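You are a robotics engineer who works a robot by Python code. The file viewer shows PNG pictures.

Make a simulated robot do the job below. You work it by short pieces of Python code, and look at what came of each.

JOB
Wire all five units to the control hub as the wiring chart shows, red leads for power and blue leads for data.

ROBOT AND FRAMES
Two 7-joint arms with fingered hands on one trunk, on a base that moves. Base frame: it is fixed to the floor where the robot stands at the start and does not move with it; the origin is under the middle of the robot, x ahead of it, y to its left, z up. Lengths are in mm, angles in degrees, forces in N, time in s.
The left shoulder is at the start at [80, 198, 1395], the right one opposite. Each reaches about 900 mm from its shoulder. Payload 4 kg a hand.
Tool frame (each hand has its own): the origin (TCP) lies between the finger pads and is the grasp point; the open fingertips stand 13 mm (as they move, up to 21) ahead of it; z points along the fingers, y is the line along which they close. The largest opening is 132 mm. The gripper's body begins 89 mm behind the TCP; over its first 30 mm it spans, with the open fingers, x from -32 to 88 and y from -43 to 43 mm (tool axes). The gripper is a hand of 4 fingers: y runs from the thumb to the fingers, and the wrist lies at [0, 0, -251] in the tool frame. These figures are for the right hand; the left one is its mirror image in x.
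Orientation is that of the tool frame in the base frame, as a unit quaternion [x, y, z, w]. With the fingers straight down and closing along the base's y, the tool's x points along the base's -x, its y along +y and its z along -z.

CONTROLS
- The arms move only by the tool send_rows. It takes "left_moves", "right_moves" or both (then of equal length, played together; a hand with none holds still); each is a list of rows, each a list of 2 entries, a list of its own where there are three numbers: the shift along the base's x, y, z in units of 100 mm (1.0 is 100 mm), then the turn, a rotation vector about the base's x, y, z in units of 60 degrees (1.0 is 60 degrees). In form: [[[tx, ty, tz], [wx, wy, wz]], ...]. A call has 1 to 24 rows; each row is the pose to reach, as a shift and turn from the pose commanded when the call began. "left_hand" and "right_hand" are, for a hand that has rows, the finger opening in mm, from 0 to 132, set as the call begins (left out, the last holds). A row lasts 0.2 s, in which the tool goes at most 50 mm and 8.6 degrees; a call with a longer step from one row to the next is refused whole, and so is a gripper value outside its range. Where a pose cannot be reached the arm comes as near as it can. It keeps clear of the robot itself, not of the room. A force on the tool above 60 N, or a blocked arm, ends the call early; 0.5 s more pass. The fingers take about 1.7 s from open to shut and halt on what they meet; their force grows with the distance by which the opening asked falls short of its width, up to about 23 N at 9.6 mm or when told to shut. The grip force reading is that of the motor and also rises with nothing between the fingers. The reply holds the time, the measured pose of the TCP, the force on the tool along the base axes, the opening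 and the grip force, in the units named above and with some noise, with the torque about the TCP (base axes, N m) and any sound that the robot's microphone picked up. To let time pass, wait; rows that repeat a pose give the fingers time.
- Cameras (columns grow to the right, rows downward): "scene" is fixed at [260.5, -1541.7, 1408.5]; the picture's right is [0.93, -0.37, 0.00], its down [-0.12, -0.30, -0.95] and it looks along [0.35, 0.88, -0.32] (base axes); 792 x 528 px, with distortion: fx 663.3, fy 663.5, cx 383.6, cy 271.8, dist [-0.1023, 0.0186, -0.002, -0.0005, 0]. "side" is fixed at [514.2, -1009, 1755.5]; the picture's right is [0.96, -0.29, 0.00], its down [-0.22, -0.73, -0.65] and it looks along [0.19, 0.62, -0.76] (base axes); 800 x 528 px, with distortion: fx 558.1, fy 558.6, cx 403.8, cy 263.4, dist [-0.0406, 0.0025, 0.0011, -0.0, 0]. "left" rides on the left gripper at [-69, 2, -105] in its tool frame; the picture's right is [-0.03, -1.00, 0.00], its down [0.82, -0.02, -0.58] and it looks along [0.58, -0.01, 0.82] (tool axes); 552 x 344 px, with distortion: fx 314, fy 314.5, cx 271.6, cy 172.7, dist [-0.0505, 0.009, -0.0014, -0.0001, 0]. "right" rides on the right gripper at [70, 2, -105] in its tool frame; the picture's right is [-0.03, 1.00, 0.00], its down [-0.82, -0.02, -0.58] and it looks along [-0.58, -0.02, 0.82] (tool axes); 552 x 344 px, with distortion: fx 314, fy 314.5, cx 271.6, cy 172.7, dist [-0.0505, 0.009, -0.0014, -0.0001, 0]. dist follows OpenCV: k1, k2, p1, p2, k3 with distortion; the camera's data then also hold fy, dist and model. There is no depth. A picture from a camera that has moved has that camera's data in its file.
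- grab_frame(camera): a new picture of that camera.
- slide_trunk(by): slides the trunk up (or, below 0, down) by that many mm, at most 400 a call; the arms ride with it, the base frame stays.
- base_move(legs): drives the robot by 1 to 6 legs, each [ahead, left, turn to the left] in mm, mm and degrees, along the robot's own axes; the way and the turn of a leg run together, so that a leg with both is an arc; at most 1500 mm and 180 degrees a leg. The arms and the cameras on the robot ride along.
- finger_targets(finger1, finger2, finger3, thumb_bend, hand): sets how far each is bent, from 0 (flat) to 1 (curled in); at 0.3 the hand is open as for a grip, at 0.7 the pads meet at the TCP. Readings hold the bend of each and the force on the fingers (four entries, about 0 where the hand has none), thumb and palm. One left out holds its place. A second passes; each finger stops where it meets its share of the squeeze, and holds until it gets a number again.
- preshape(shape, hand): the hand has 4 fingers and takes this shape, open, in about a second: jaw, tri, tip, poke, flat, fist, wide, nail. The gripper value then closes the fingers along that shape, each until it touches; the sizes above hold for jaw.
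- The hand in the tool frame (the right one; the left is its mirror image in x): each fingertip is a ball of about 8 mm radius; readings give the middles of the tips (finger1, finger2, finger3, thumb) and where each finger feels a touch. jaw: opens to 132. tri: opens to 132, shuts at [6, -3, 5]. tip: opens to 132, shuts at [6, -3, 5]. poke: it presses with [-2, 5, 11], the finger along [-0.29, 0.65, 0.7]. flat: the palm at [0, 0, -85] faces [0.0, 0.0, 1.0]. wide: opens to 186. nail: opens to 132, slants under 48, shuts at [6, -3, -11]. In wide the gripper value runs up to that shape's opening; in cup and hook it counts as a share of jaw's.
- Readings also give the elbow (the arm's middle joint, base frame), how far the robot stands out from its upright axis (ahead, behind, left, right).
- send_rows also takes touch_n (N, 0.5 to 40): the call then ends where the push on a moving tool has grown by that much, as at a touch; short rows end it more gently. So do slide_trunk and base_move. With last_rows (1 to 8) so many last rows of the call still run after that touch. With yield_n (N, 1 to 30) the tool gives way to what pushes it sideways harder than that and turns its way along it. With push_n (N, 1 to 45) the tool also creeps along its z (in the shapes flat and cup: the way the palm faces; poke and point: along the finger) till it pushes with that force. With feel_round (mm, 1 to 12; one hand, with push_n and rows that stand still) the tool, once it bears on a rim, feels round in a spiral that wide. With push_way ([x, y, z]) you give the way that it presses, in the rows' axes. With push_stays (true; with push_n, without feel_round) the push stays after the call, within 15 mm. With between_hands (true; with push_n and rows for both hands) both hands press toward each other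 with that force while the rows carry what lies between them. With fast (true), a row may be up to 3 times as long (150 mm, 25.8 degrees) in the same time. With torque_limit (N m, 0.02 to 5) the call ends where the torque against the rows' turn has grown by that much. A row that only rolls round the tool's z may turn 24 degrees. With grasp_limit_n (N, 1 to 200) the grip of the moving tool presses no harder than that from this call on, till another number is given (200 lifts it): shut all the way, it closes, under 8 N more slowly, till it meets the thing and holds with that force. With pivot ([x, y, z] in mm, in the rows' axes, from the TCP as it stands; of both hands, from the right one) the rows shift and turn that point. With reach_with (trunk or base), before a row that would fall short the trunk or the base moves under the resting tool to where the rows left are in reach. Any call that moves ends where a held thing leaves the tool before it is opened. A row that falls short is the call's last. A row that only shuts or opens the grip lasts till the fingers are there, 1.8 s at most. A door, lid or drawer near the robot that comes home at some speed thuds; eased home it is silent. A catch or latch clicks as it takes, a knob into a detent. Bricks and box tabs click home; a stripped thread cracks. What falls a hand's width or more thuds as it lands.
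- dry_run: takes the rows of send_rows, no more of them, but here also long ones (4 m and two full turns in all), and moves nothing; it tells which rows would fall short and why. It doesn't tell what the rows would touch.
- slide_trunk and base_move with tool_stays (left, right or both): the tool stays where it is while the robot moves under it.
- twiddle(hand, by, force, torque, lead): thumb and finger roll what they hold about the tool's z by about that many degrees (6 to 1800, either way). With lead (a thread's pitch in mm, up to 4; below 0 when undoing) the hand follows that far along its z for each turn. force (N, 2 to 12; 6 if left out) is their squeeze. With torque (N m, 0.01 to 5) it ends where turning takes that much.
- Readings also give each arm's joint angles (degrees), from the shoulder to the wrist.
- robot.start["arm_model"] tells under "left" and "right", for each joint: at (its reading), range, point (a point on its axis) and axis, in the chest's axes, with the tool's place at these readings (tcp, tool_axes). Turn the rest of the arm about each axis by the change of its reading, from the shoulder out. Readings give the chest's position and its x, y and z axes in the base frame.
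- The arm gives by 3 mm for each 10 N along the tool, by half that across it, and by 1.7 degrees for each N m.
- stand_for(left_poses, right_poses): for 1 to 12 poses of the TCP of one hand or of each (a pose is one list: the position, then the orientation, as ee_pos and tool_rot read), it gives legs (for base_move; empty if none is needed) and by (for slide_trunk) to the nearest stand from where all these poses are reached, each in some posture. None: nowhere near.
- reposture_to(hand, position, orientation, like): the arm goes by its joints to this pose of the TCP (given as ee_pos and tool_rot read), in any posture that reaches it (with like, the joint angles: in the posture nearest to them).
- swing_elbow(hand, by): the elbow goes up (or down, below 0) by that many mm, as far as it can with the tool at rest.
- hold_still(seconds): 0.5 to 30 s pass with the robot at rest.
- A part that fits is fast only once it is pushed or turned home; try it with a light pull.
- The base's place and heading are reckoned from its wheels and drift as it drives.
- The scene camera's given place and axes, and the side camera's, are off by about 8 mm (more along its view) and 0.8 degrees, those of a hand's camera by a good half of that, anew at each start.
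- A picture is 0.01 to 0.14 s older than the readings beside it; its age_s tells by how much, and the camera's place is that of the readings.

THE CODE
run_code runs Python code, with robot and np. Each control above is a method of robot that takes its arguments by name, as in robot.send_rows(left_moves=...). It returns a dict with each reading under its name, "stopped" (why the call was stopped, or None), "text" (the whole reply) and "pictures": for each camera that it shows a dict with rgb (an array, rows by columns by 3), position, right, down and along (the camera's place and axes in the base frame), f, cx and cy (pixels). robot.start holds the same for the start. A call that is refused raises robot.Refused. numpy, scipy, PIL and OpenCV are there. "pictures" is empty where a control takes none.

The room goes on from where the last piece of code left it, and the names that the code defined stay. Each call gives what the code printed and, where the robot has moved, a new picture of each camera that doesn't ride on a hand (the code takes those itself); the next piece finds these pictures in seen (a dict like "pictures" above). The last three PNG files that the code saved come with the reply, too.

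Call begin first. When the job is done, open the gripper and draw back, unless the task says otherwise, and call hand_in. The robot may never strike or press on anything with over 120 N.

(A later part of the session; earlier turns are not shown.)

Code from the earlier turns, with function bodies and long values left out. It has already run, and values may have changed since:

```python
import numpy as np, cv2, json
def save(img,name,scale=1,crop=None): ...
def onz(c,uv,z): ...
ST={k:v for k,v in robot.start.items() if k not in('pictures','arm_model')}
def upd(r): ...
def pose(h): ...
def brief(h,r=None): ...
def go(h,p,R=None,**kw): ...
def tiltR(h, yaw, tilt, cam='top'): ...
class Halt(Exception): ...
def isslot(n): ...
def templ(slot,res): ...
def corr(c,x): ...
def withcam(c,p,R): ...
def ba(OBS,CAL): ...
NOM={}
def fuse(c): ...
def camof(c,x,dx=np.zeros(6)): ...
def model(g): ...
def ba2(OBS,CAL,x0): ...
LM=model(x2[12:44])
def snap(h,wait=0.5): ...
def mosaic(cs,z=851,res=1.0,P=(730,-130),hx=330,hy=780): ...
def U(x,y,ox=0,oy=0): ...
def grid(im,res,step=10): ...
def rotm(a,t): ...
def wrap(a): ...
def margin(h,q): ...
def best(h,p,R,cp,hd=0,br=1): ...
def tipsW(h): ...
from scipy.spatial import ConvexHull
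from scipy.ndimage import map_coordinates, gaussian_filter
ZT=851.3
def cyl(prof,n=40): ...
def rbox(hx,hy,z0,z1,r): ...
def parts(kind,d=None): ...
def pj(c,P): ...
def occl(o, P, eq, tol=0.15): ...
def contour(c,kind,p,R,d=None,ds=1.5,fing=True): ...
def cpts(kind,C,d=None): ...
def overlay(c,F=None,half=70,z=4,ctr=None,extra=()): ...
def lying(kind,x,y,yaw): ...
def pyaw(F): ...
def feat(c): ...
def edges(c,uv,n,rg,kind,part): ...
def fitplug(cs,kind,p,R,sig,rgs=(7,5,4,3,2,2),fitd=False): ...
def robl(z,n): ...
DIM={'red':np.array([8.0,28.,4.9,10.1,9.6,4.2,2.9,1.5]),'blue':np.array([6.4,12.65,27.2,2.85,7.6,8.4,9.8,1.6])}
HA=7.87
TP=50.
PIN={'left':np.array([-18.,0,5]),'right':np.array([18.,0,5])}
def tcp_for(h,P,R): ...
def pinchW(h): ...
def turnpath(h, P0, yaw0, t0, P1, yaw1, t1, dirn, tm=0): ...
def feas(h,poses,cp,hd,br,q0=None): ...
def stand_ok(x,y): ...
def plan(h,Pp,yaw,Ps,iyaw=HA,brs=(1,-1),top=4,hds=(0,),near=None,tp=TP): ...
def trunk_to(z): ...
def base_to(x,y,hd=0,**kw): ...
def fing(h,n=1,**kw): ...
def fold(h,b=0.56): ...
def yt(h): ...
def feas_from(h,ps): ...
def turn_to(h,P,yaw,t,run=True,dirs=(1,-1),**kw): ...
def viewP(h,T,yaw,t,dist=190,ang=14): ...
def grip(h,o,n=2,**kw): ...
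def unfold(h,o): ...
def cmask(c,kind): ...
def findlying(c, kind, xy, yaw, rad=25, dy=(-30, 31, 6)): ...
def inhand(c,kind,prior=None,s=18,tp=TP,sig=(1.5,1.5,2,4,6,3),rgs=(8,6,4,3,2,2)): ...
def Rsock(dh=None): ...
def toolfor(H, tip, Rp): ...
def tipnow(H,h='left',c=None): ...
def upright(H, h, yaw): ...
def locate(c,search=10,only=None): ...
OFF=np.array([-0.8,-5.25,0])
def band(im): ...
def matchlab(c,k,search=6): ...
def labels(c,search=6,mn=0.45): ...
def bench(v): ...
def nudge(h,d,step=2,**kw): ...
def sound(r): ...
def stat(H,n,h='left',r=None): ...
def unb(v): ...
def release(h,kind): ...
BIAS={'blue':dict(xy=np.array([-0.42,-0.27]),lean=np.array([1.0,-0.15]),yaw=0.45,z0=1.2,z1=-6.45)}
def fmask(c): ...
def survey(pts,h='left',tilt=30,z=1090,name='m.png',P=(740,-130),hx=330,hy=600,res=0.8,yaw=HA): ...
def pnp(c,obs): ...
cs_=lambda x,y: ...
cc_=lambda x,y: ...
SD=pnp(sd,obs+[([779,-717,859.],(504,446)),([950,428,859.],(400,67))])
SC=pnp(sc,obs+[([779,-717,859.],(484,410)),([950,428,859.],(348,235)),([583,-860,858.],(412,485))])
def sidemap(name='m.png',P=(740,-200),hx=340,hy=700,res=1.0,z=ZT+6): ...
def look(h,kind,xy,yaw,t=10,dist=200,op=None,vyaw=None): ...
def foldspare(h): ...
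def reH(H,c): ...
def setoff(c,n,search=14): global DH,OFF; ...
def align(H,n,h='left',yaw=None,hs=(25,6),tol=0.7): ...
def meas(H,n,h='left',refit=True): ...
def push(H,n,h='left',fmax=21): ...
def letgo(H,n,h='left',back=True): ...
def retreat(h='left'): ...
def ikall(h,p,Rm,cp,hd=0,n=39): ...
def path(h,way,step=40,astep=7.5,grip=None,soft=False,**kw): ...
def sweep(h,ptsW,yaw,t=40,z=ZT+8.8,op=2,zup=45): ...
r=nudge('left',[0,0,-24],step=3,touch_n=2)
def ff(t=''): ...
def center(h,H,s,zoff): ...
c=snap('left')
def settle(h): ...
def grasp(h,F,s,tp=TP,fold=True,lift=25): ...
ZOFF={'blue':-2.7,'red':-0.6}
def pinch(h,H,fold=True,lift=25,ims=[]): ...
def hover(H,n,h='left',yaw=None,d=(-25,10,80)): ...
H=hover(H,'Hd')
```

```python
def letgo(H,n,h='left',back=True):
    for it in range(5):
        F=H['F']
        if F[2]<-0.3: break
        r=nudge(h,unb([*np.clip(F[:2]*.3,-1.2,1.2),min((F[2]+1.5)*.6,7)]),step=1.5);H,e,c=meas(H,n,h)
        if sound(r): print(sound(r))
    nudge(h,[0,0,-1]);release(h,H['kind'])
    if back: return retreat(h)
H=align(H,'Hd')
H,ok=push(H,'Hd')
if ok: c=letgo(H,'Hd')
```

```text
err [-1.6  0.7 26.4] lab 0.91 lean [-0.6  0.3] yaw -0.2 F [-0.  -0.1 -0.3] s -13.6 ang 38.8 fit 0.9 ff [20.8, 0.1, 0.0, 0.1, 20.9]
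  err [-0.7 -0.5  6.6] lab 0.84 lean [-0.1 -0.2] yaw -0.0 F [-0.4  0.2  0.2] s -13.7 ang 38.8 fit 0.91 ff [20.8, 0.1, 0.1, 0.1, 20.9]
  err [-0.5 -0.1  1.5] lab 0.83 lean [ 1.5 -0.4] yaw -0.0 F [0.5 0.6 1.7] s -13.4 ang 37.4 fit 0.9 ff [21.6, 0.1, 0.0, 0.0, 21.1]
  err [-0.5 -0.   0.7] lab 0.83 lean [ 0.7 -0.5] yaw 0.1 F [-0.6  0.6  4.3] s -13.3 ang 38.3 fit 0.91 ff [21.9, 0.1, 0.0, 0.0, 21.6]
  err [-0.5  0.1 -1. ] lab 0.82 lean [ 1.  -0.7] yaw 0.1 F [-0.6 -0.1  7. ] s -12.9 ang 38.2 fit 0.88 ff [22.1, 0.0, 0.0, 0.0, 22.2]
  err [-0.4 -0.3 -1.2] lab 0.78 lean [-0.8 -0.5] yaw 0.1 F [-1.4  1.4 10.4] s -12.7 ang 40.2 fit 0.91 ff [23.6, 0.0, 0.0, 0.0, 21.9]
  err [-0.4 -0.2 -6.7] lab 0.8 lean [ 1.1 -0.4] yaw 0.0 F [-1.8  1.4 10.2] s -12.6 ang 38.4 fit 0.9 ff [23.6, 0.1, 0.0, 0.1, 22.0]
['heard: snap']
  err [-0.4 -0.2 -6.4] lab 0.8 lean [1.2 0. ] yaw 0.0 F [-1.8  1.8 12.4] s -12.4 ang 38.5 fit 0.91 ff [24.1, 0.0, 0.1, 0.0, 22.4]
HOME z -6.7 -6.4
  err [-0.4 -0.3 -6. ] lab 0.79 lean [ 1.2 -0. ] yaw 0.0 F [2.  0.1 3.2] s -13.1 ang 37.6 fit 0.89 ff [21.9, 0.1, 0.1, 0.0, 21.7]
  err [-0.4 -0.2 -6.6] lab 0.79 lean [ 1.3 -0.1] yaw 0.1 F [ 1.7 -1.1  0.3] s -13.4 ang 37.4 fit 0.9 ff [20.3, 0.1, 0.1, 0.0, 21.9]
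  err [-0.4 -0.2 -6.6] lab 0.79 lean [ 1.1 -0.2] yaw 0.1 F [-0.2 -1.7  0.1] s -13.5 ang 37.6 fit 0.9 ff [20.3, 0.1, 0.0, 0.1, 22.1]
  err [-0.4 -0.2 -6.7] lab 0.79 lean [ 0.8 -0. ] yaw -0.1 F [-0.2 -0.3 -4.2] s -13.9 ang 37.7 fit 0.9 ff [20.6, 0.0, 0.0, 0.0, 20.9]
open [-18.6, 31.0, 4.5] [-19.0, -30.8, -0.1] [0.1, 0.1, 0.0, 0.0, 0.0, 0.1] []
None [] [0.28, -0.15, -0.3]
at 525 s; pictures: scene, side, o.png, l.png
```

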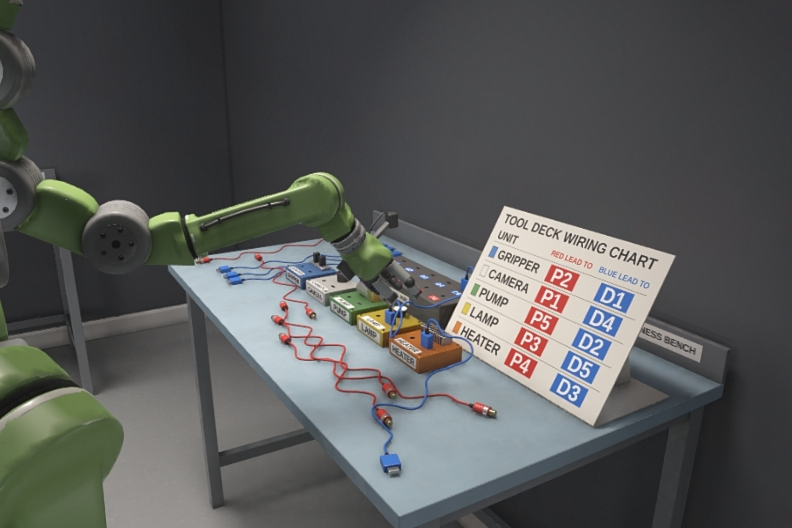

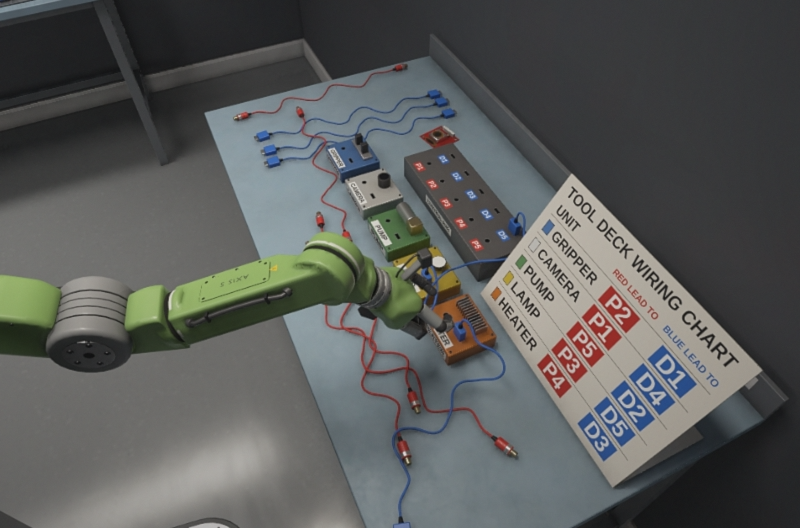

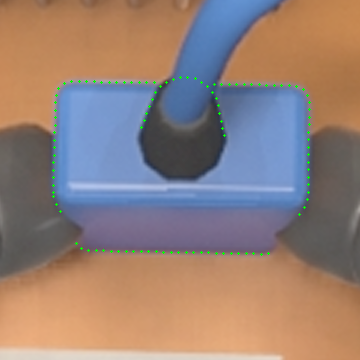

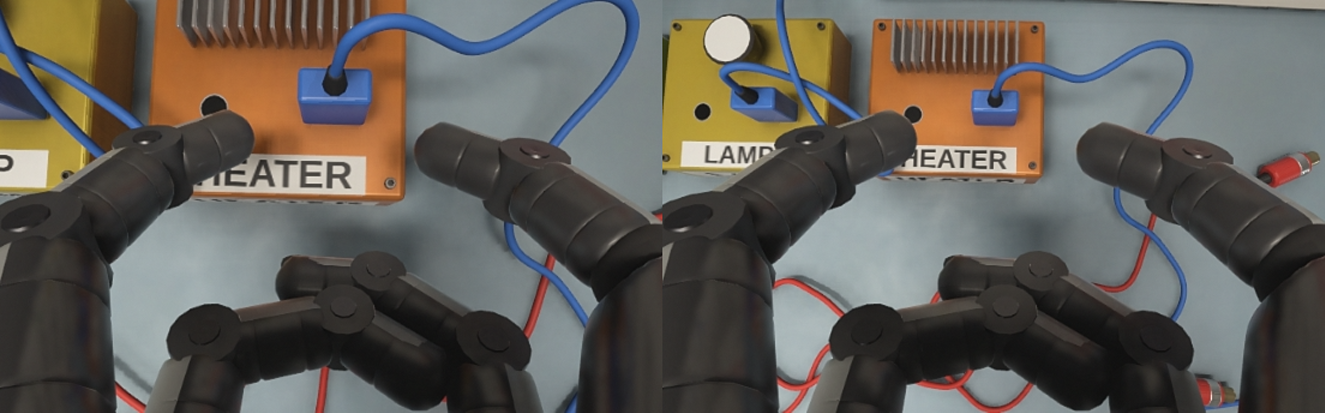

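```python
go('left',pose('left')[0]+[-70,0,70]);unfold('left',38)
print(onz(SD,(402,525),858),onz(SC,(391,463),858),onz(SD,(402,449),859))
plan('left',[575,-785,860],-110,LM['D3'],brs=(-1,),top=6,tp=48);
```

```text
[ 583.96 -785.46  858.  ] [ 578.19 -800.84  858.  ] [ 617.9  -673.99  859.  ]
left br -1 cands 45 [(28.0, 28, 300, -430, 1420, 0, -1, 1), (26.2, 26, 250, -500, 1420, 0, -1, 1), (24.7, 25, 150, -430, 1330, 0, -1, 1), (24.4, 31, 250, -430, 1380, 0, -1, 1), (23.4, 23, 200, -570, 1420, 0, -1, 1), (23.0, 34, 250, -500, 1380, 0, -1, 1)]
at 533 s; pictures: scene, side
```

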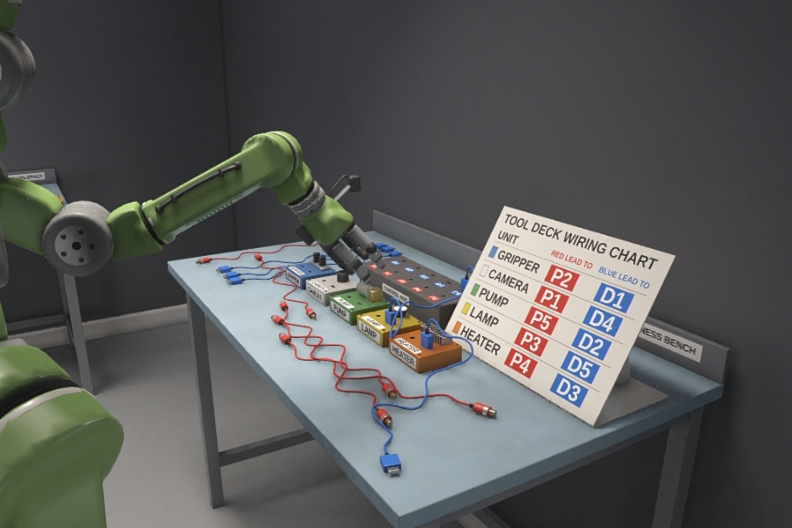

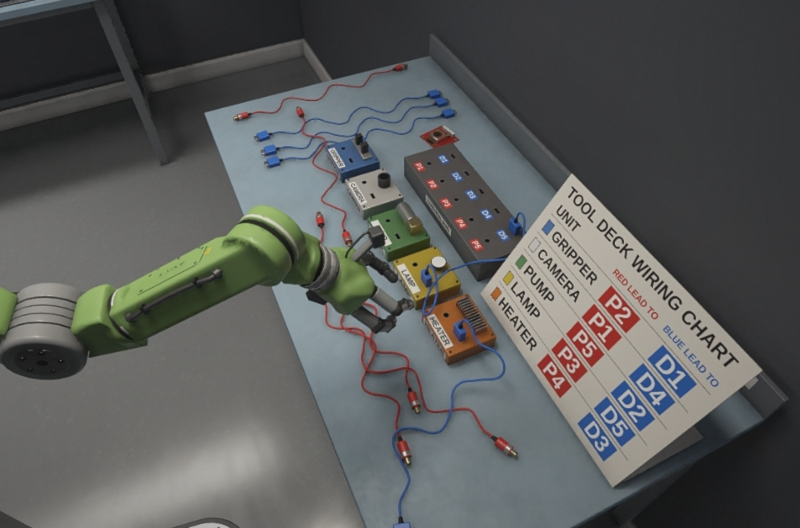

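```python
go('left',pose('left')[0]+[-40,0,40]);base_to(230,-490)
turn_to('left',[760,-400,1080],HA+180,-10)
F=look('left','blue',(579,-797),-105,op=38)
save(F['c'],'l.png',1.2)
```

```text
base [226.9, -484.2, 0.2] chest [234.7, -482.3, 1408.7]
turn [(3, 0, 0)]
turn [(7, -293, 0), (-1, 67, 0), (-1, 67, -25)]
turn [(39, 0, 0)]
lying [ 579.11 -819.42  858.34] -99.2 score 0.92 0.3 0.75
at 558 s; pictures: scene, side, l.png
```

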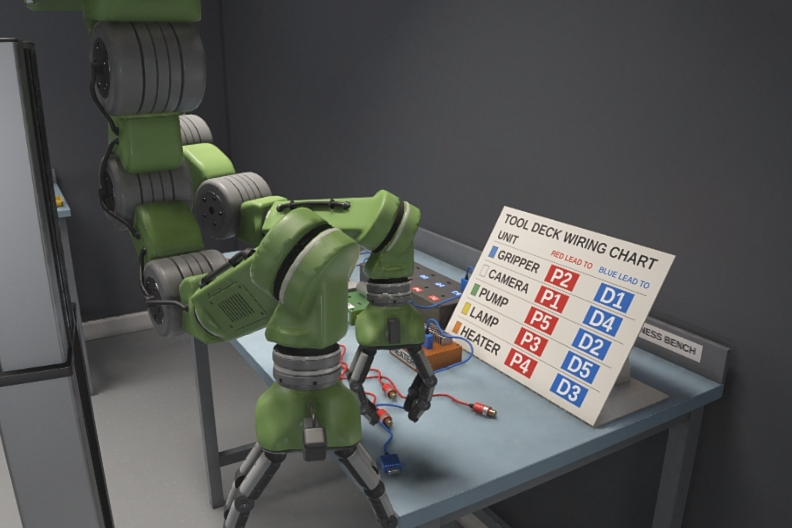

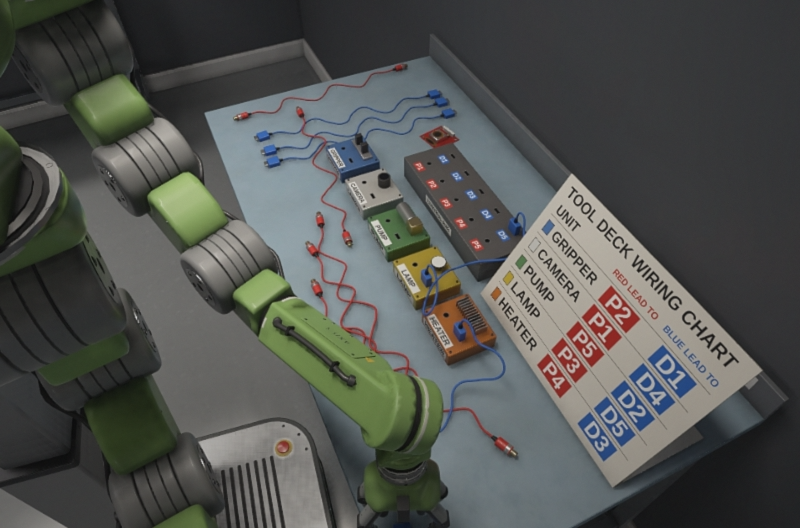

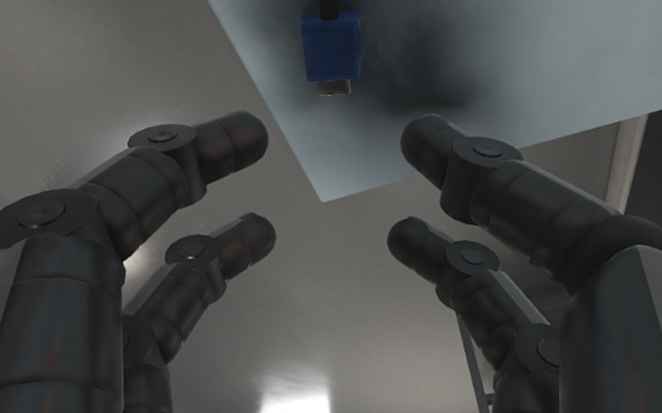

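```python
def viewP(h,T,yaw,t,dist=190,ang=19):
    R=tiltR(h,yaw,t,'low');s=1 if h=='left' else -1;d=np.array([s*np.sin(np.radians(ang)),0,np.cos(np.radians(ang))])
    return np.array(T,float)-R.apply(NOM[h][0]+d*dist)+R.apply(PIN[h])
res=plan('left',[620,285,860],92,LM['Lp'],brs=(-1,),top=8)
turn_to('left',[680,-600,1050],-60,10)
turn_to('left',[720,-400,1070],90,10);brief('left')
```

```text
left br -1 cands 38 [(26.3, 27, 200, -430, 1420, 0, -1, 1), (25.5, 30, 150, -430, 1380, 0, -1, 1), (22.1, 24, 50, -360, 1330, 0, -1, 1), (20.8, 27, 200, -430, 1380, 0, -1, 1), (17.7, 18, 50, -290, 1330, 0, -1, 1), (16.4, 27, 200, -500, 1330, 0, -1, 1), (16.2, 23, 100, -360, 1330, 0, -1, 1), (14.8, 15, 200, -360, 1380, 0, -1, 1)]
turn [(25, 45, 0), (-1, -315, 0), (-1, -315, -25)]
turn [(5, 150, 25), (4, 150, 0), (-1, 150, -25)]
left t 565.9 pos [ 721.8 -383.1 1079.3] z [ 0.    0.18 -0.98] y [ 1. -0.  0.] F [-1.6, 0.1, -0.1] open 36.3 ff [0.0, 0.0, 0.0, 0.0, 0.0, 0.0] J [-19.3, -12.3, 90.1, 34.1, 53.9, -153.3, 79.5] stop None
at 566 s; pictures: scene, side
```

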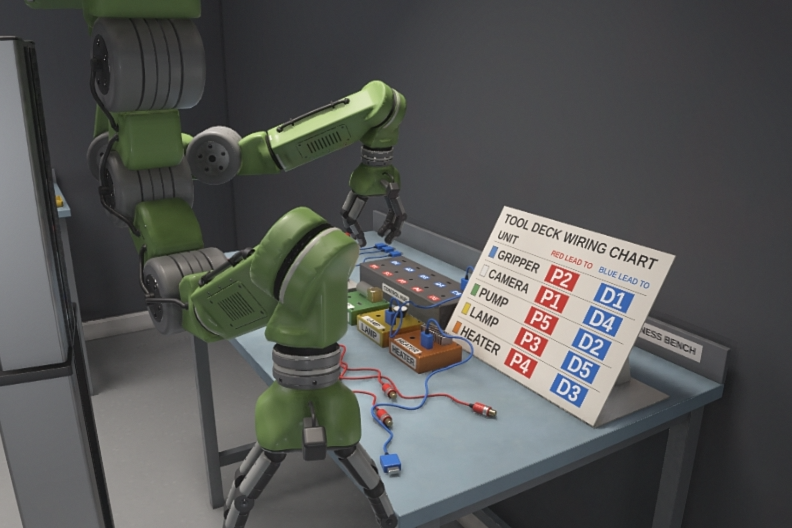

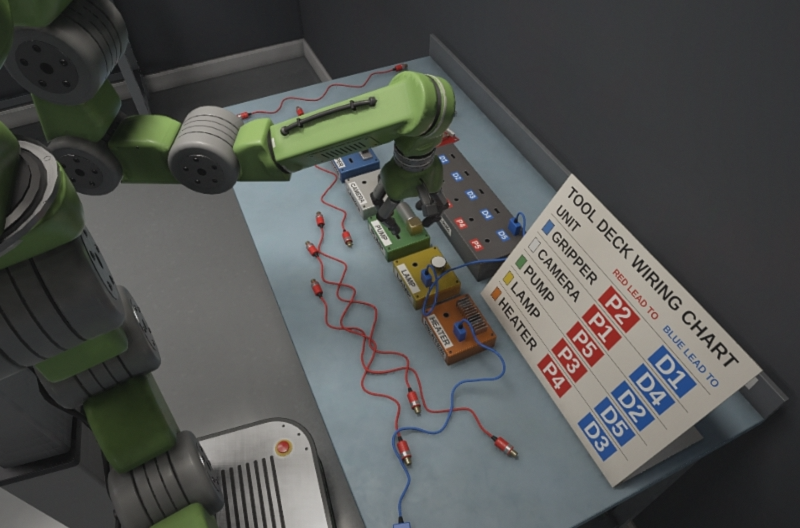

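```python
trunk_to(1390);base_to(170,-380)
F=look('left','red',(620,292),92,t=28,dist=180)
H=grasp('left',F,21,50)
```

```text
base [176.1, -374.8, 0.1] chest [173.7, -375.2, 1391.9]
turn [(5, 2, 0)]
turn [(48, 0, 0)]
lying [625.99 298.39 859.97] 96.3 score 0.7 0.45 0.72
turn [(49, 4, 0)]
pre [-0.11 -1.85 -3.4 ] 96.1 0.7 0.56
Traceback (most recent call last):
  File "code65", line 4, in <module>
    H=grasp('left',F,21,50)
  File "code60", line 15, in grasp
    save(c,'l.png',1.5);save(np.hstack(ims+[overlay(c,F2,60,3)]),'o.png');raise Halt('pre-grasp doubt '+str(r['stopped']))
                                                                          ^^^^^^^^^^^^^^^^^^^^^^^^^^^^^^^^^^^^^^^^^^^^^^^^
Halt: pre-grasp doubt None
at 583 s; pictures: scene, side, l.png, o.png
```

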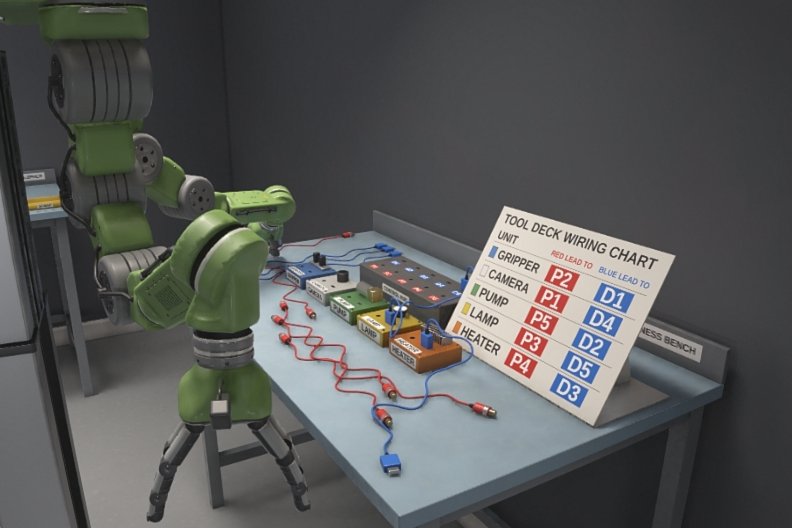

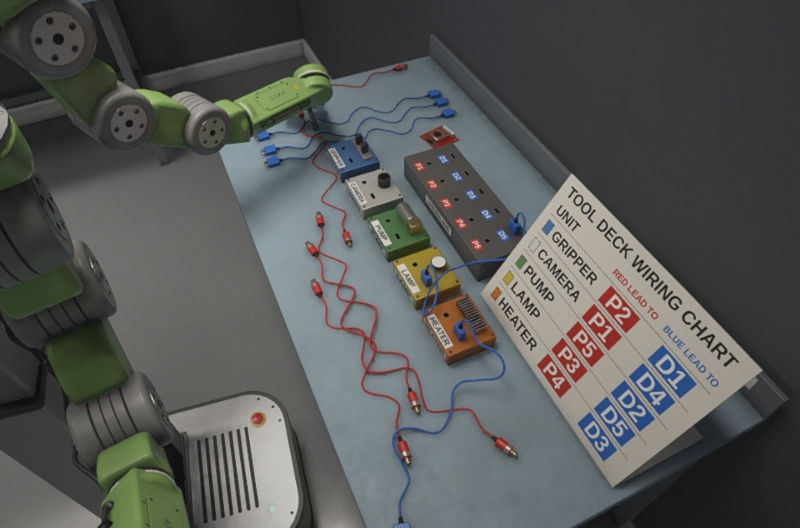

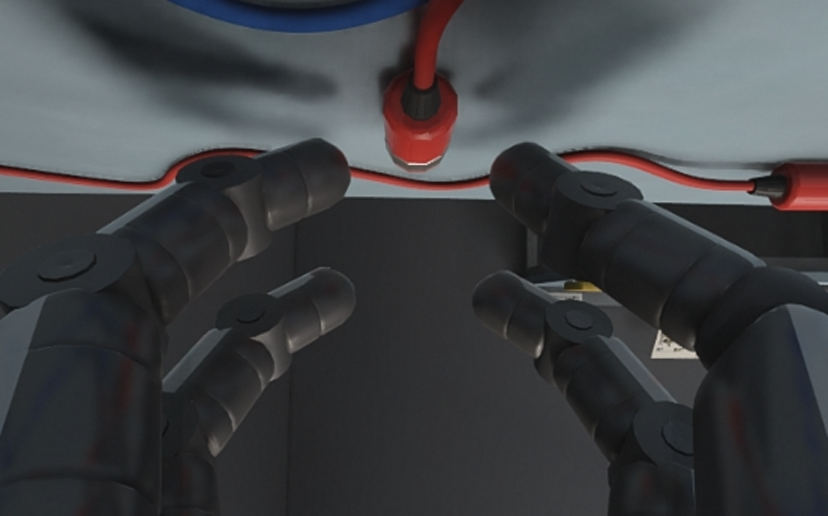

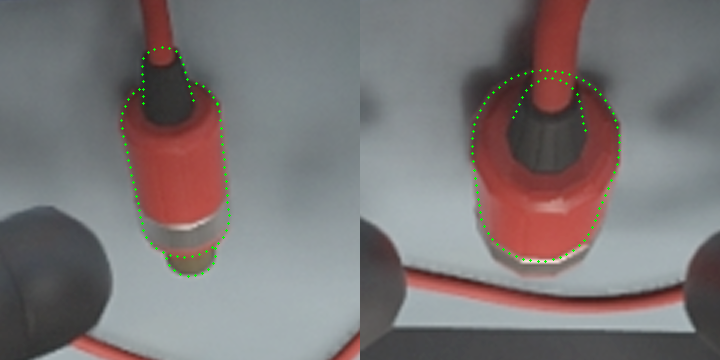

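```python
_parts0=parts
def parts(kind,d=None):
    d=DIM[kind] if d is None else d
    if kind!='red': return _parts0(kind,d)
    R,L,r,l,b,b0,b1,ch=d
    return [cyl([(-L,R-ch),(-L+.3*ch,R-.3*ch),(-L+ch,R),(-9.4,R)]),cyl([(0,r),(l-2,r),(l-.6,r-.6),(l,r-1.8)]),cyl([(-L,b0),(-L-b,b1)]),cyl([(-9.4,R+.15),(-2.4,R+.15),(-.5,R-.5),(0,R-ch)])]
def contour(c,kind,p,R,d=None,ds=1.5,fing=True):
    ps=parts(kind,d);eqs=[ConvexHull(v).equations for v in ps];o=R.inv().apply(c['position']-p);out=[];rear=o[2]<-40 and kind=='red'
    for k,v in enumerate(ps):
        uv=pj(c,p+R.apply(v));hv=ConvexHull(uv).vertices;a=hv;b=np.roll(hv,-1);ln=np.linalg.norm(uv[b]-uv[a],axis=1);cum=np.r_[0,np.cumsum(ln)]
        s=np.arange(0,cum[-1],ds);i=np.searchsorted(cum,s,'right')-1;w=(s-cum[i])/ln[i];P=v[a[i]]*(1-w[:,None])+v[b[i]]*w[:,None]
        t=(uv[b[i]]-uv[a[i]])/ln[i][:,None];n=np.c_[t[:,1],-t[:,0]];ok=np.ones(len(s),bool)
        for j,e in enumerate(eqs):
            if j!=k and not(rear and (k,j) in((0,3),(2,0))): ok&=~occl(o,P,e,-0.3)
        if kind=='red' and k==2 and rear: ok&=P[:,2]>-DIM[kind][1]-DIM[kind][4]+1
        if fing and 'tips' in c:
            Wd=p+R.apply(P)-c['position'];D=np.linalg.norm(Wd,axis=1);Wd/=D[:,None]
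            for ft,sg in zip(c['tips'],(1,1,-1,-1)):
                for u in(0,5,10,15,20):
                    C=c['pt']+c['Rt'].apply(ft+u*np.array([0,.7*sg,-.7]))-c['position'];al=Wd@C
                    ok&=~((np.linalg.norm(C-al[:,None]*Wd,axis=1)<9.2)&(al<D+6))
        out.append(np.c_[np.full(len(s),k),a[i],b[i],w,n][ok])
    return np.vstack(out)
def edges(c,uv,n,rg,kind,part):
    F=feat(c);s=np.arange(-rg-.5,rg+.51,.25);X=uv[:,None,:]+s[None,:,None]*n[:,None,:]
    V=np.stack([map_coordinates(F[...,k],[X[...,1],X[...,0]],order=1,mode='nearest') for k in range(3)],-1)
    D=V[:,4:]-V[:,:-4];k=0 if kind=='red' else 1
    gb=np.maximum(-D[...,k],0); gb=gb+np.minimum(np.abs(D[...,2]),gb*.7+4)
    gp=np.abs(D[...,2])+.5*np.abs(D[...,0])+.5*np.abs(D[...,1]); gk=np.maximum(D[...,2],0)+.7*np.maximum(D[...,k],0)
    g=np.where(part[:,None]==0,gb,np.where(part[:,None]==2,gk,gp))
    ss=s[2:-2];i=(g*np.exp(-.5*(ss/(rg*.9))**2)).argmax(1);gm=g[np.arange(len(g)),i]
    w=np.maximum(g-.6*gm[:,None],0)*(np.abs(ss[None]-ss[i][:,None])<1.5);off=(w*ss).sum(1)/(w.sum(1)+1e-9)
    wt=np.clip((gm-6)/20,0,1)*(np.abs(off)<rg-.2)*(uv[:,0]>3)*(uv[:,0]<548)*(uv[:,1]>3)*(uv[:,1]<340)*np.where(part==3,0.35 if rg<=3 else 0,1)
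    return off,wt
c=snap('left')
F1=fitplug([F['c']],'red',F['p'],F['R'],[.5,4,4,8,1.5,.5]);F2=fitplug([c],'red',F1['p'],F1['R'],[1,2,1,2,1,.5]);F3=fitplug([c,F['c']],'red',F2['p'],F2['R'],[1,2,1,2,1,.5],fitd=True)
for f in(F1,F2,F3): print(f['p'],pyaw(f),f['rms'],f['good'],f['d'])
save(np.hstack([overlay(F['c'],F1,45,5),overlay(c,F2,45,5),overlay(c,F3,45,5)]),'o.png')
```

```text
[626.03 298.4  859.78] 96.39842102384438 0.27 0.76 None
[625.87 296.82 858.99] 96.01764367596117 0.45 0.78 None
[625.95 299.54 858.17] 95.3689039085289 0.72 0.57 [ 8.11 28.44  5.   10.76  9.62  4.21  3.04  1.14]
at 584 s; pictures: scene, side, o.png
```

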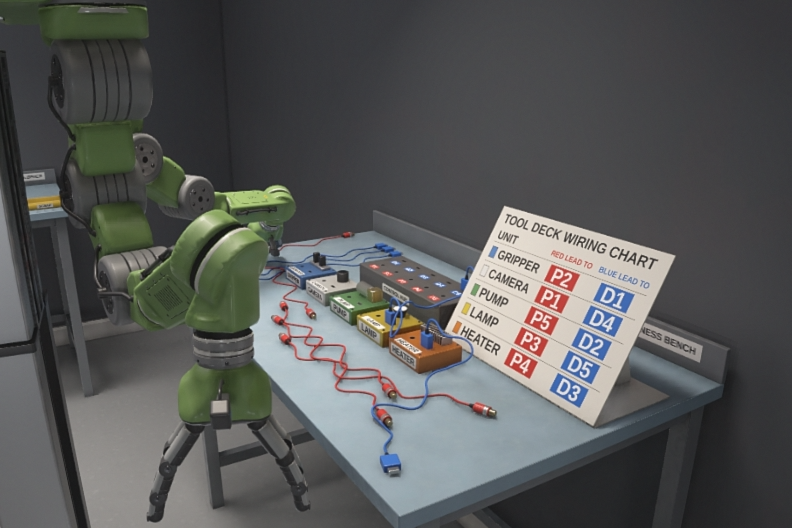

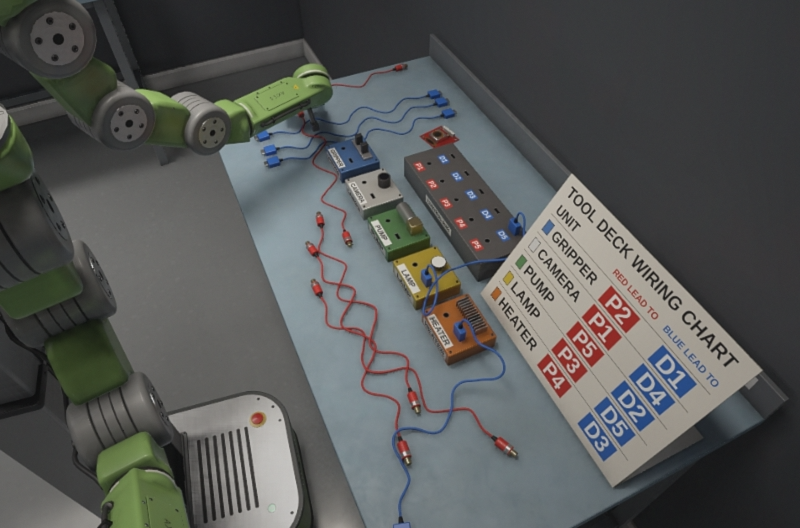

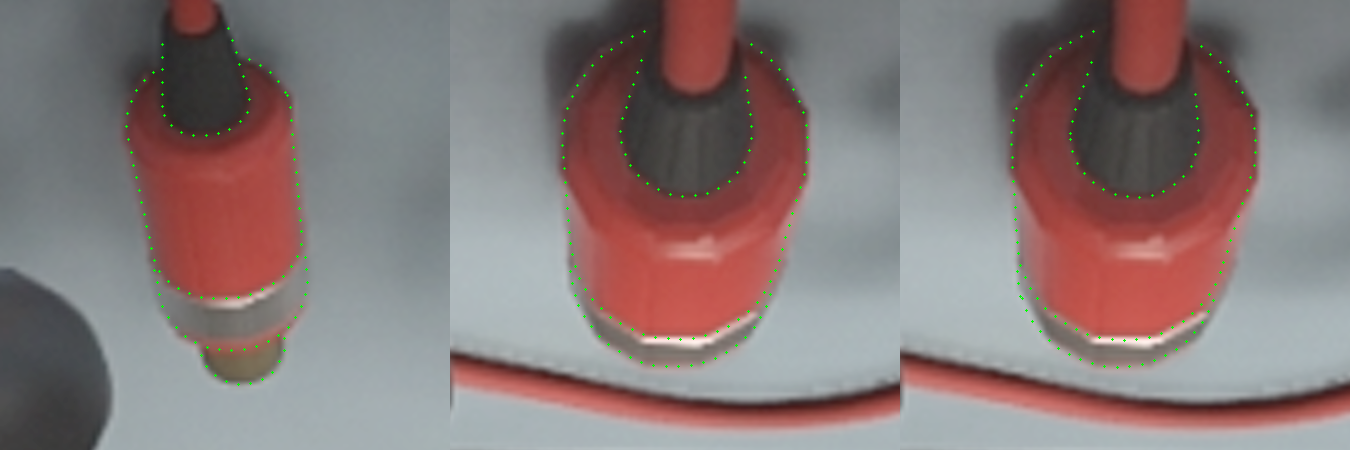

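```python
F1['c']=F['c'];H=grasp('left',F1,21,50);print(pinchW('left'))
```

```text
turn [(40, 0, 0)]
pre [ 0.24 -1.46 -0.07] 95.9 0.42 0.79
down False [-0.82 -0.09  0.03] [0.0, 0.0, 0.0, 0.1, 0.1, 0.0]
inhand pinch in plug [ -1.2    0.79 -18.85] ang 39.5 side -0.0 roll -0.8 0.43 0.76 [0.07 0.04 0.29 0.21 0.23 1.71]
inhand pinch in plug [ -0.86  -0.33 -21.61] ang 39.3 side 0.1 roll -1.2 0.46 0.71 [0.07 0.04 0.32 0.21 0.24 1.7 ]
grip [10.6, 0.1, 0.0, 0.0, 10.3, 0.0] 11.3 [-18.0, 14.4, 4.9] [-17.9, -11.4, 5.8] 5.2 -5.8
Traceback (most recent call last):
  File "code67", line 2, in <module>
    F1['c']=F['c'];H=grasp('left',F1,21,50);print(pinchW('left'))
                     ~~~~~^^^^^^^^^^^^^^^^^
  File "code60", line 22, in grasp
    return pinch(h,H,fold,lift,ims)
  File "code60", line 26, in pinch
    if ST[h+'_finger forces'][0]<16: save(snap(h),'l.png',1.5);raise Halt('no grip')
                                                               ^^^^^^^^^^^^^^^^^^^^^
Halt: no grip
at 599 s; pictures: scene, side, l.png
```

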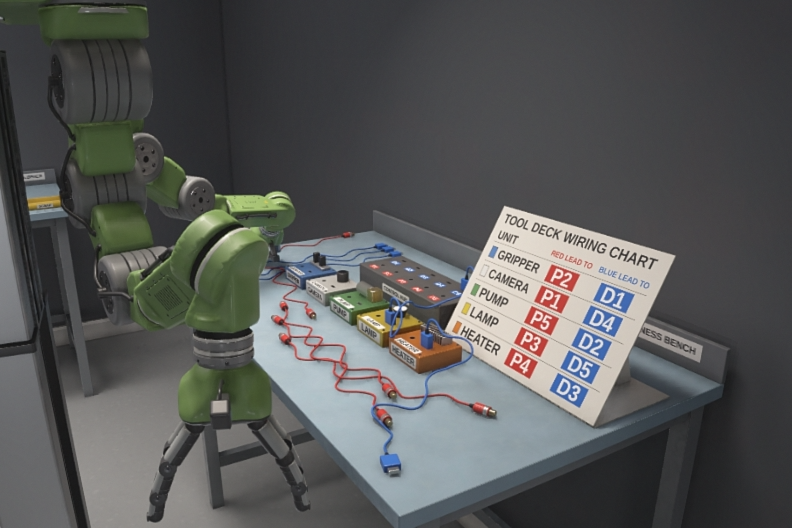

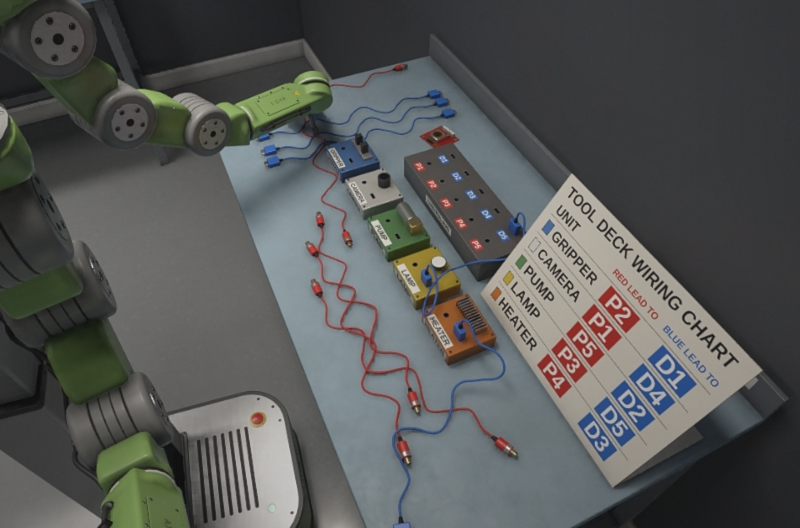

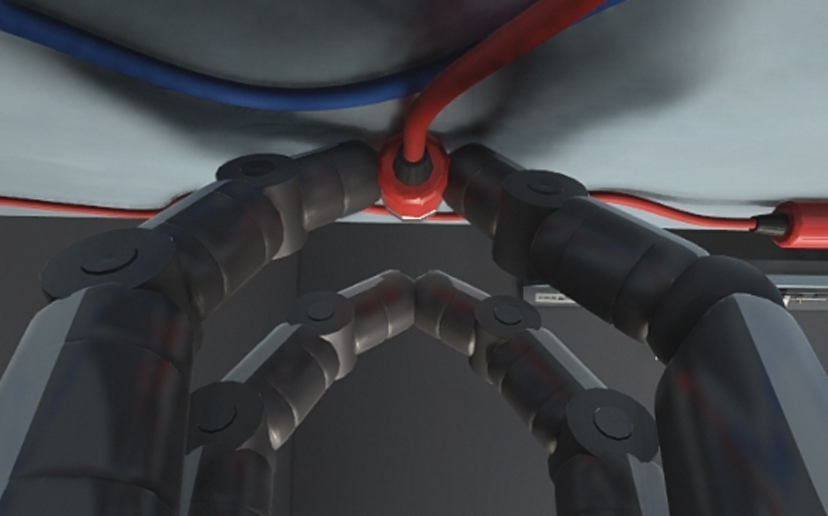

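```python
print(ST.get('left_touch'),ST['left_opening'])
grip('left',0,3,grasp_limit_n=200);upd(robot.hold_still(seconds=1.2));ff('again')
if ST['left_finger forces'][0]<16:
    grip('left',10,3);upd(robot.hold_still(seconds=1.0));ff('ease');grip('left',0,3);settle('left')
c=snap('left');H=inhand(c,'red',s=21);print(ST.get('left_touch'));save(overlay(c,H,50,4),'o.png')
```

```text
[[-19.3, 10.3, 5.2], None, None, [-18.1, -6.4, 5.0]] 7.1
again [10.6, 0.0, 0.0, 0.0, 10.2, 0.1] 11.9 [-18.0, 14.4, 4.9] [-17.9, -11.4, 5.8] 5.2 -5.8
ease [1.6, 0.0, 0.0, 0.0, 0.7, 0.0] 0.1 [-18.1, 16.9, 4.8] [-18.6, -14.2, 5.8] 8.0 -7.2
grip [8.6, 0.1, 0.1, 0.0, 8.4, 0.0] 9.9 [-18.0, 15.0, 3.6] [-18.1, -13.2, 5.2] 6.7 -5.0
inhand pinch in plug [ -0.38   0.67 -21.69] ang 39.0 side 0.2 roll 0.5 0.45 0.67 [0.12 0.06 0.57 0.26 0.27 2.56]
[[-18.5, 8.7, 4.7], None, None, [-17.7, -7.1, 5.4]]
at 609 s; pictures: scene, side, o.png
```

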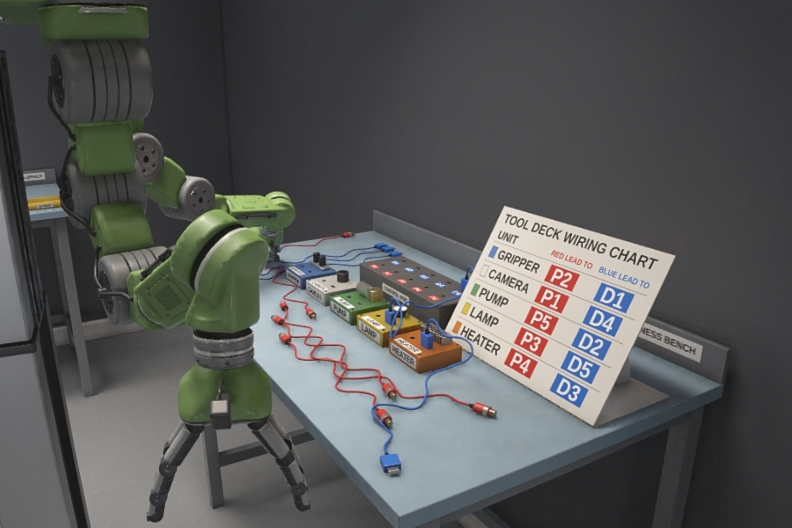

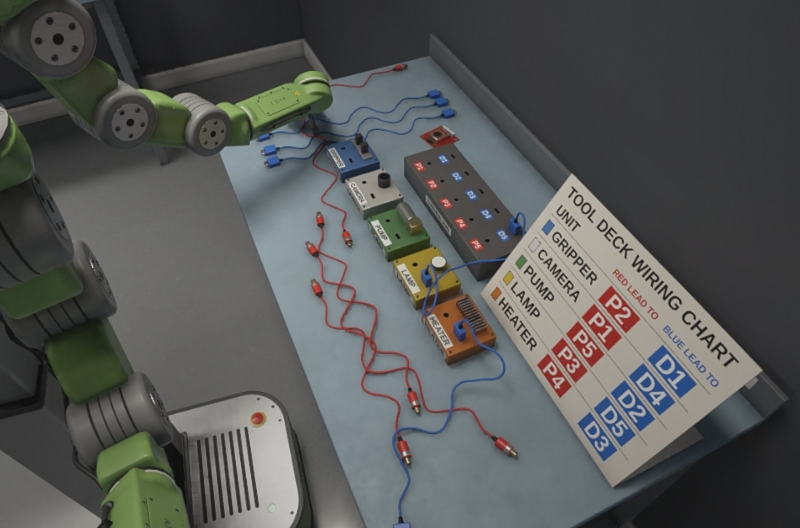

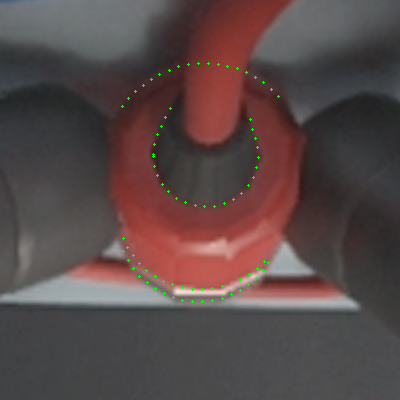

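```python
grip('left',28);upd(robot.hold_still(seconds=1.0));c=snap('left');H=inhand(c,'red',(H['pl'],H['Rl']),sig=(2,2,2,3,2,2))
H=center('left',H,16.5,-0.5);print(pinchW('left'),ST['left_finger forces'])
grip('left',0,3);ff()
for i in range(4): upd(robot.hold_still(seconds=0.5));ff()
c=snap('left');H=inhand(c,'red',(H['pl'],H['Rl']))
```

```text
inhand pinch in plug [ -0.79   0.25 -21.58] ang 39.4 side 0.1 roll 0.3 0.45 0.72 [0.07 0.04 0.32 0.21 0.24 1.7 ]
inhand pinch in plug [ -0.92  -0.45 -16.24] ang 39.5 side 0.3 roll 0.3 0.45 0.69 [0.06 0.04 0.28 0.2  0.22 1.73]
[629.2  280.06 861.22] [0.0, 0.1, 0.0, 0.0, 0.1, 0.0]
 [10.1, 0.0, 0.0, 0.0, 10.0, 0.1] 22.9 [-18.1, 11.8, 4.3] [-18.0, -15.3, 5.3] 5.3 -4.8
 [20.6, 0.0, 0.0, 0.0, 20.6, 0.1] 23.2 [-17.7, 11.7, 3.8] [-17.9, -13.7, 3.9] 6.3 -4.5
 [20.8, 0.0, 0.1, 0.1, 20.8, 0.0] 23.1 [-17.7, 11.7, 3.8] [-17.9, -13.8, 5.3] 6.3 -4.5
 [20.8, 0.0, 0.1, 0.0, 20.8, 0.1] 23.6 [-17.7, 11.7, 3.8] [-17.9, -13.8, 5.3] 6.3 -4.5
 [20.8, 0.0, 0.1, 0.1, 20.8, 0.0] 22.7 [-17.7, 11.7, 3.8] [-17.9, -13.8, 5.3] 6.3 -4.5
inhand pinch in plug [ -0.24  -1.   -14.06] ang 37.9 side 0.7 roll -0.3 0.58 0.61 [0.08 0.06 0.39 0.29 0.23 2.43]
at 618 s; pictures: scene, side
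```

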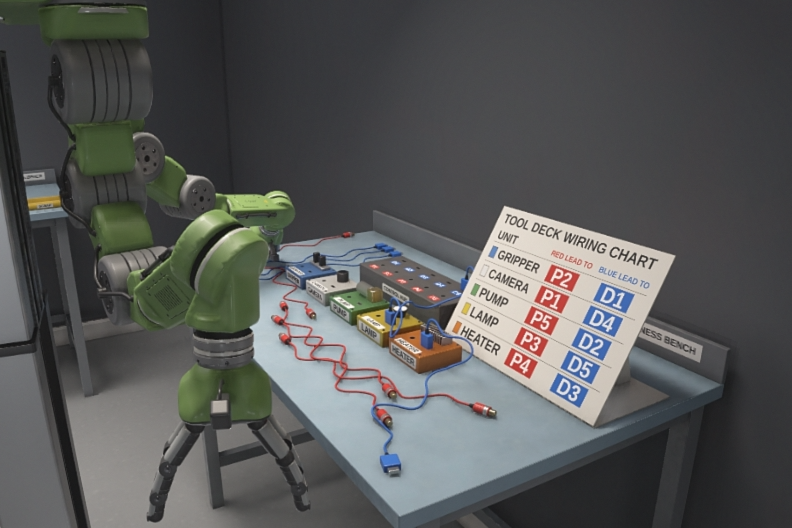

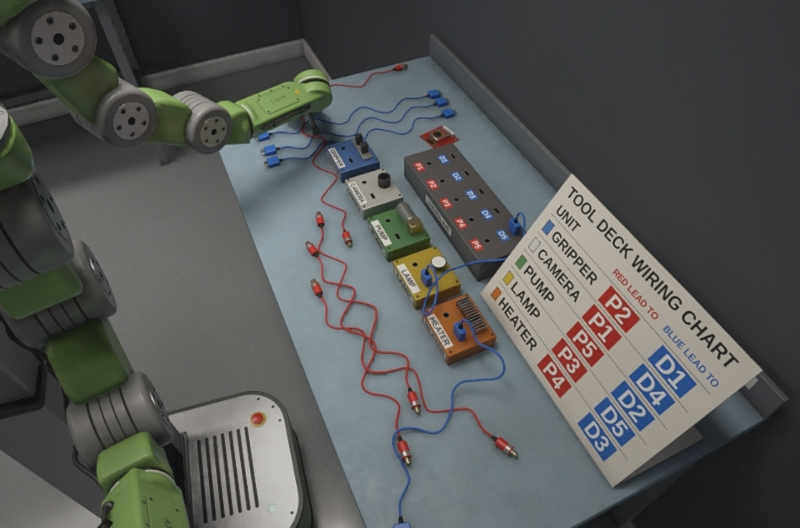

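```python
def reH(H,c): return inhand(c,H['kind'],(H['pl'],H['Rl']),sig=(1,1,1 if H['kind']=='blue' else .3,3,10,3))
go('left',pose('left')[0]+[0,0,30],step=8);settle('left');foldspare('left')
H['pl']=H['pl']+H['Rl'].apply([0,0,2.0]);c=snap('left');H=reH(H,c);o1=overlay(c,H,50,4)
turn_to('left',[600,150,1050],96,25,step=20)
turn_to('left',[640,-180,1070],130,0,step=20)
turn_to('left',[680,-300,1030],HA-25+180,-38,step=20,astep=6)
BIAS['red']=dict(xy=np.array([-0.2,-0.2]),lean=np.array([0.,0.]),yaw=0,z0=0,z1=-10)
H=hover(H,'Lp',yaw=HA-25);c=snap('left');save(np.hstack([o1,overlay(c,H,50,4)]),'o.png')
```

```text
grip [20.8, 0.1, 0.1, 0.0, 20.9, 0.0] 23.2 [-17.7, 11.7, 3.8] [-17.9, -13.8, 5.3] 6.3 -4.5
fold [17.9, 10.2, -15.4] [20.9, 0.0, 0.0, 0.0, 20.9, 0.0]
inhand pinch in plug [ -0.11  -1.62 -15.23] ang 38.8 side 0.6 roll -0.3 0.65 0.6 [0.06 0.07 0.22 0.32 0.24 2.33]
turn [(29, 0, 0)]
turn [(-1, 34, 0), (-1, -326, 0), (-1, -326, -25)]
Traceback (most recent call last):
  File "code70", line 6, in <module>
    turn_to('left',[640,-180,1070],130,0,step=20)
    ~~~~~~~^^^^^^^^^^^^^^^^^^^^^^^^^^^^^^^^^^^^^^
  File "code26", line 30, in turn_to
    if o[0][1]<=0: raise Halt('no wrist path')
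                   ^^^^^^^^^^^^^^^^^^^^^^^^^^^
Halt: no wrist path
at 632 s; pictures: scene, side
```

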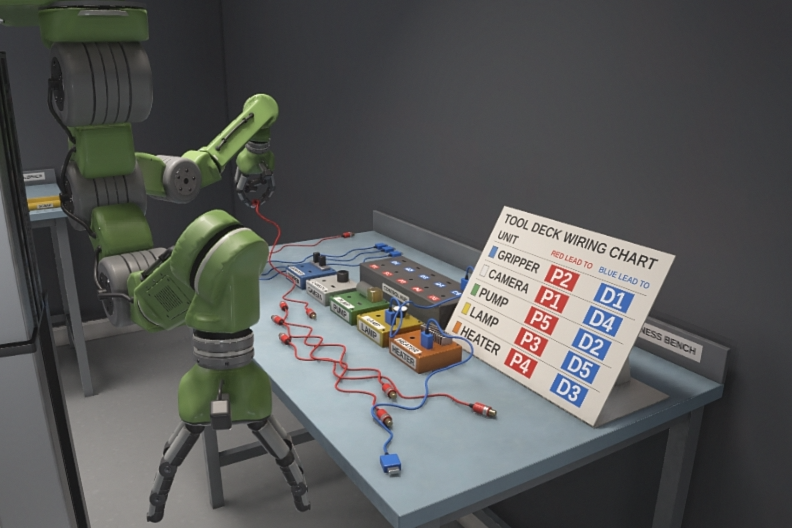

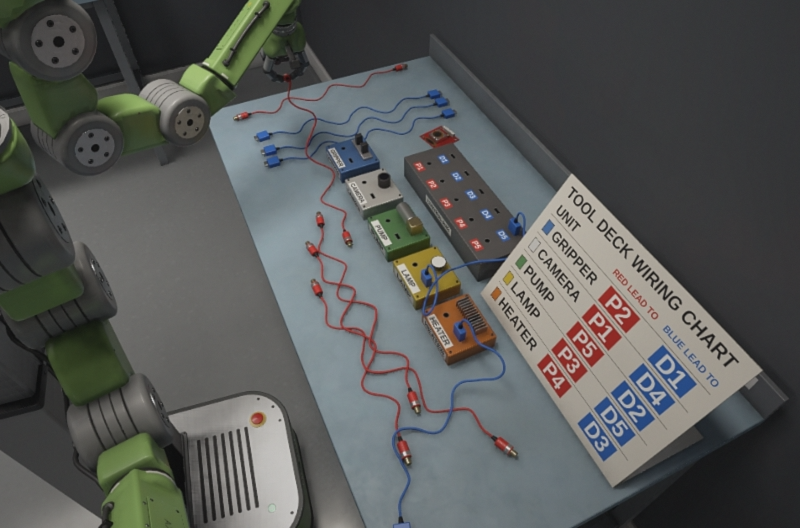

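```python
def carry(h,P,yaw,t,zmid=(1000,1040),xoff=(0,50,-40),tms=(-30,-15,0,15),run=True,**kw):
    y0,t0=yt(h);P0=pinchW(h);P=np.array(P,float);o=[]
    for dy in((yaw-y0)%360,(yaw-y0)%360-360):
        if abs(dy)>335: continue
        n=int(max(abs(dy)/10+6,12));S=np.linspace(0,1,n+1)
        for tm in tms:
          for zm in zmid:
            for xo in xoff:
              for lag in(0,.25,-.25):
                ps=[]
                for s in S[1:]:
                    w=np.interp(s,[0,.3,.7,1],[0,1,1,0]);Q=P0+(P-P0)*s;Q[0]+=xo*w;Q[2]=np.interp(s,[0,.3,.7,1],[P0[2],zm,zm,P[2]])
                    sy=np.interp(s,[0,.5,1],[0,.5-lag,1]);R=tiltR(h,y0+dy*sy,np.interp(s,[0,.35,.65,1],[t0,tm,tm,t]),'low');ps.append((tcp_for(h,Q,R),R))
                m=feas_from(h,ps)
                if m>0: o.append((min(m,22)-abs(dy)/60-abs(xo)/40-abs(lag)*2,m,dy,tm,zm,xo,lag,ps))
                if m>=22 or m<0: break
    if not o: raise Halt('no wrist path')
    o.sort(key=lambda a:-a[0]);print('carry',[np.round(a[1:7],1).tolist() for a in o[:2]])
    if run: return path(h,o[0][7],**{**dict(step=20,astep=6),**kw})
carry('left',[690,-300,1020],HA-25+180,-38)
BIAS['red']=dict(xy=np.array([-0.2,-0.2]),lean=np.array([0.,0.]),yaw=0,z0=0,z1=-10)
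H=hover(H,'Lp',yaw=HA-25);c=snap('left');save(np.hstack([o1,overlay(c,{**H,'p':c['pt']+c['Rt'].apply(H['pl']),'R':c['Rt']*H['Rl']},50,4)]),'o.png')
```

```text
carry [[18.4, 67.0, -15.0, 1000.0, 50.0, 0.0], [18.4, 67.0, -15.0, 1000.0, 50.0, -0.2]]
inhand pinch in plug [ -0.07  -1.55 -15.23] ang 41.2 side 0.4 roll -0.2 0.54 0.71 [0.06 0.06 0.21 0.31 0.21 2.34]
seen {}
labels {'H': ([-0.85, -9.81], 0.88)}
OFF [-0.85 -9.81  0.  ] DH 0.0
at 642 s; pictures: scene, side, v.png, o.png
```

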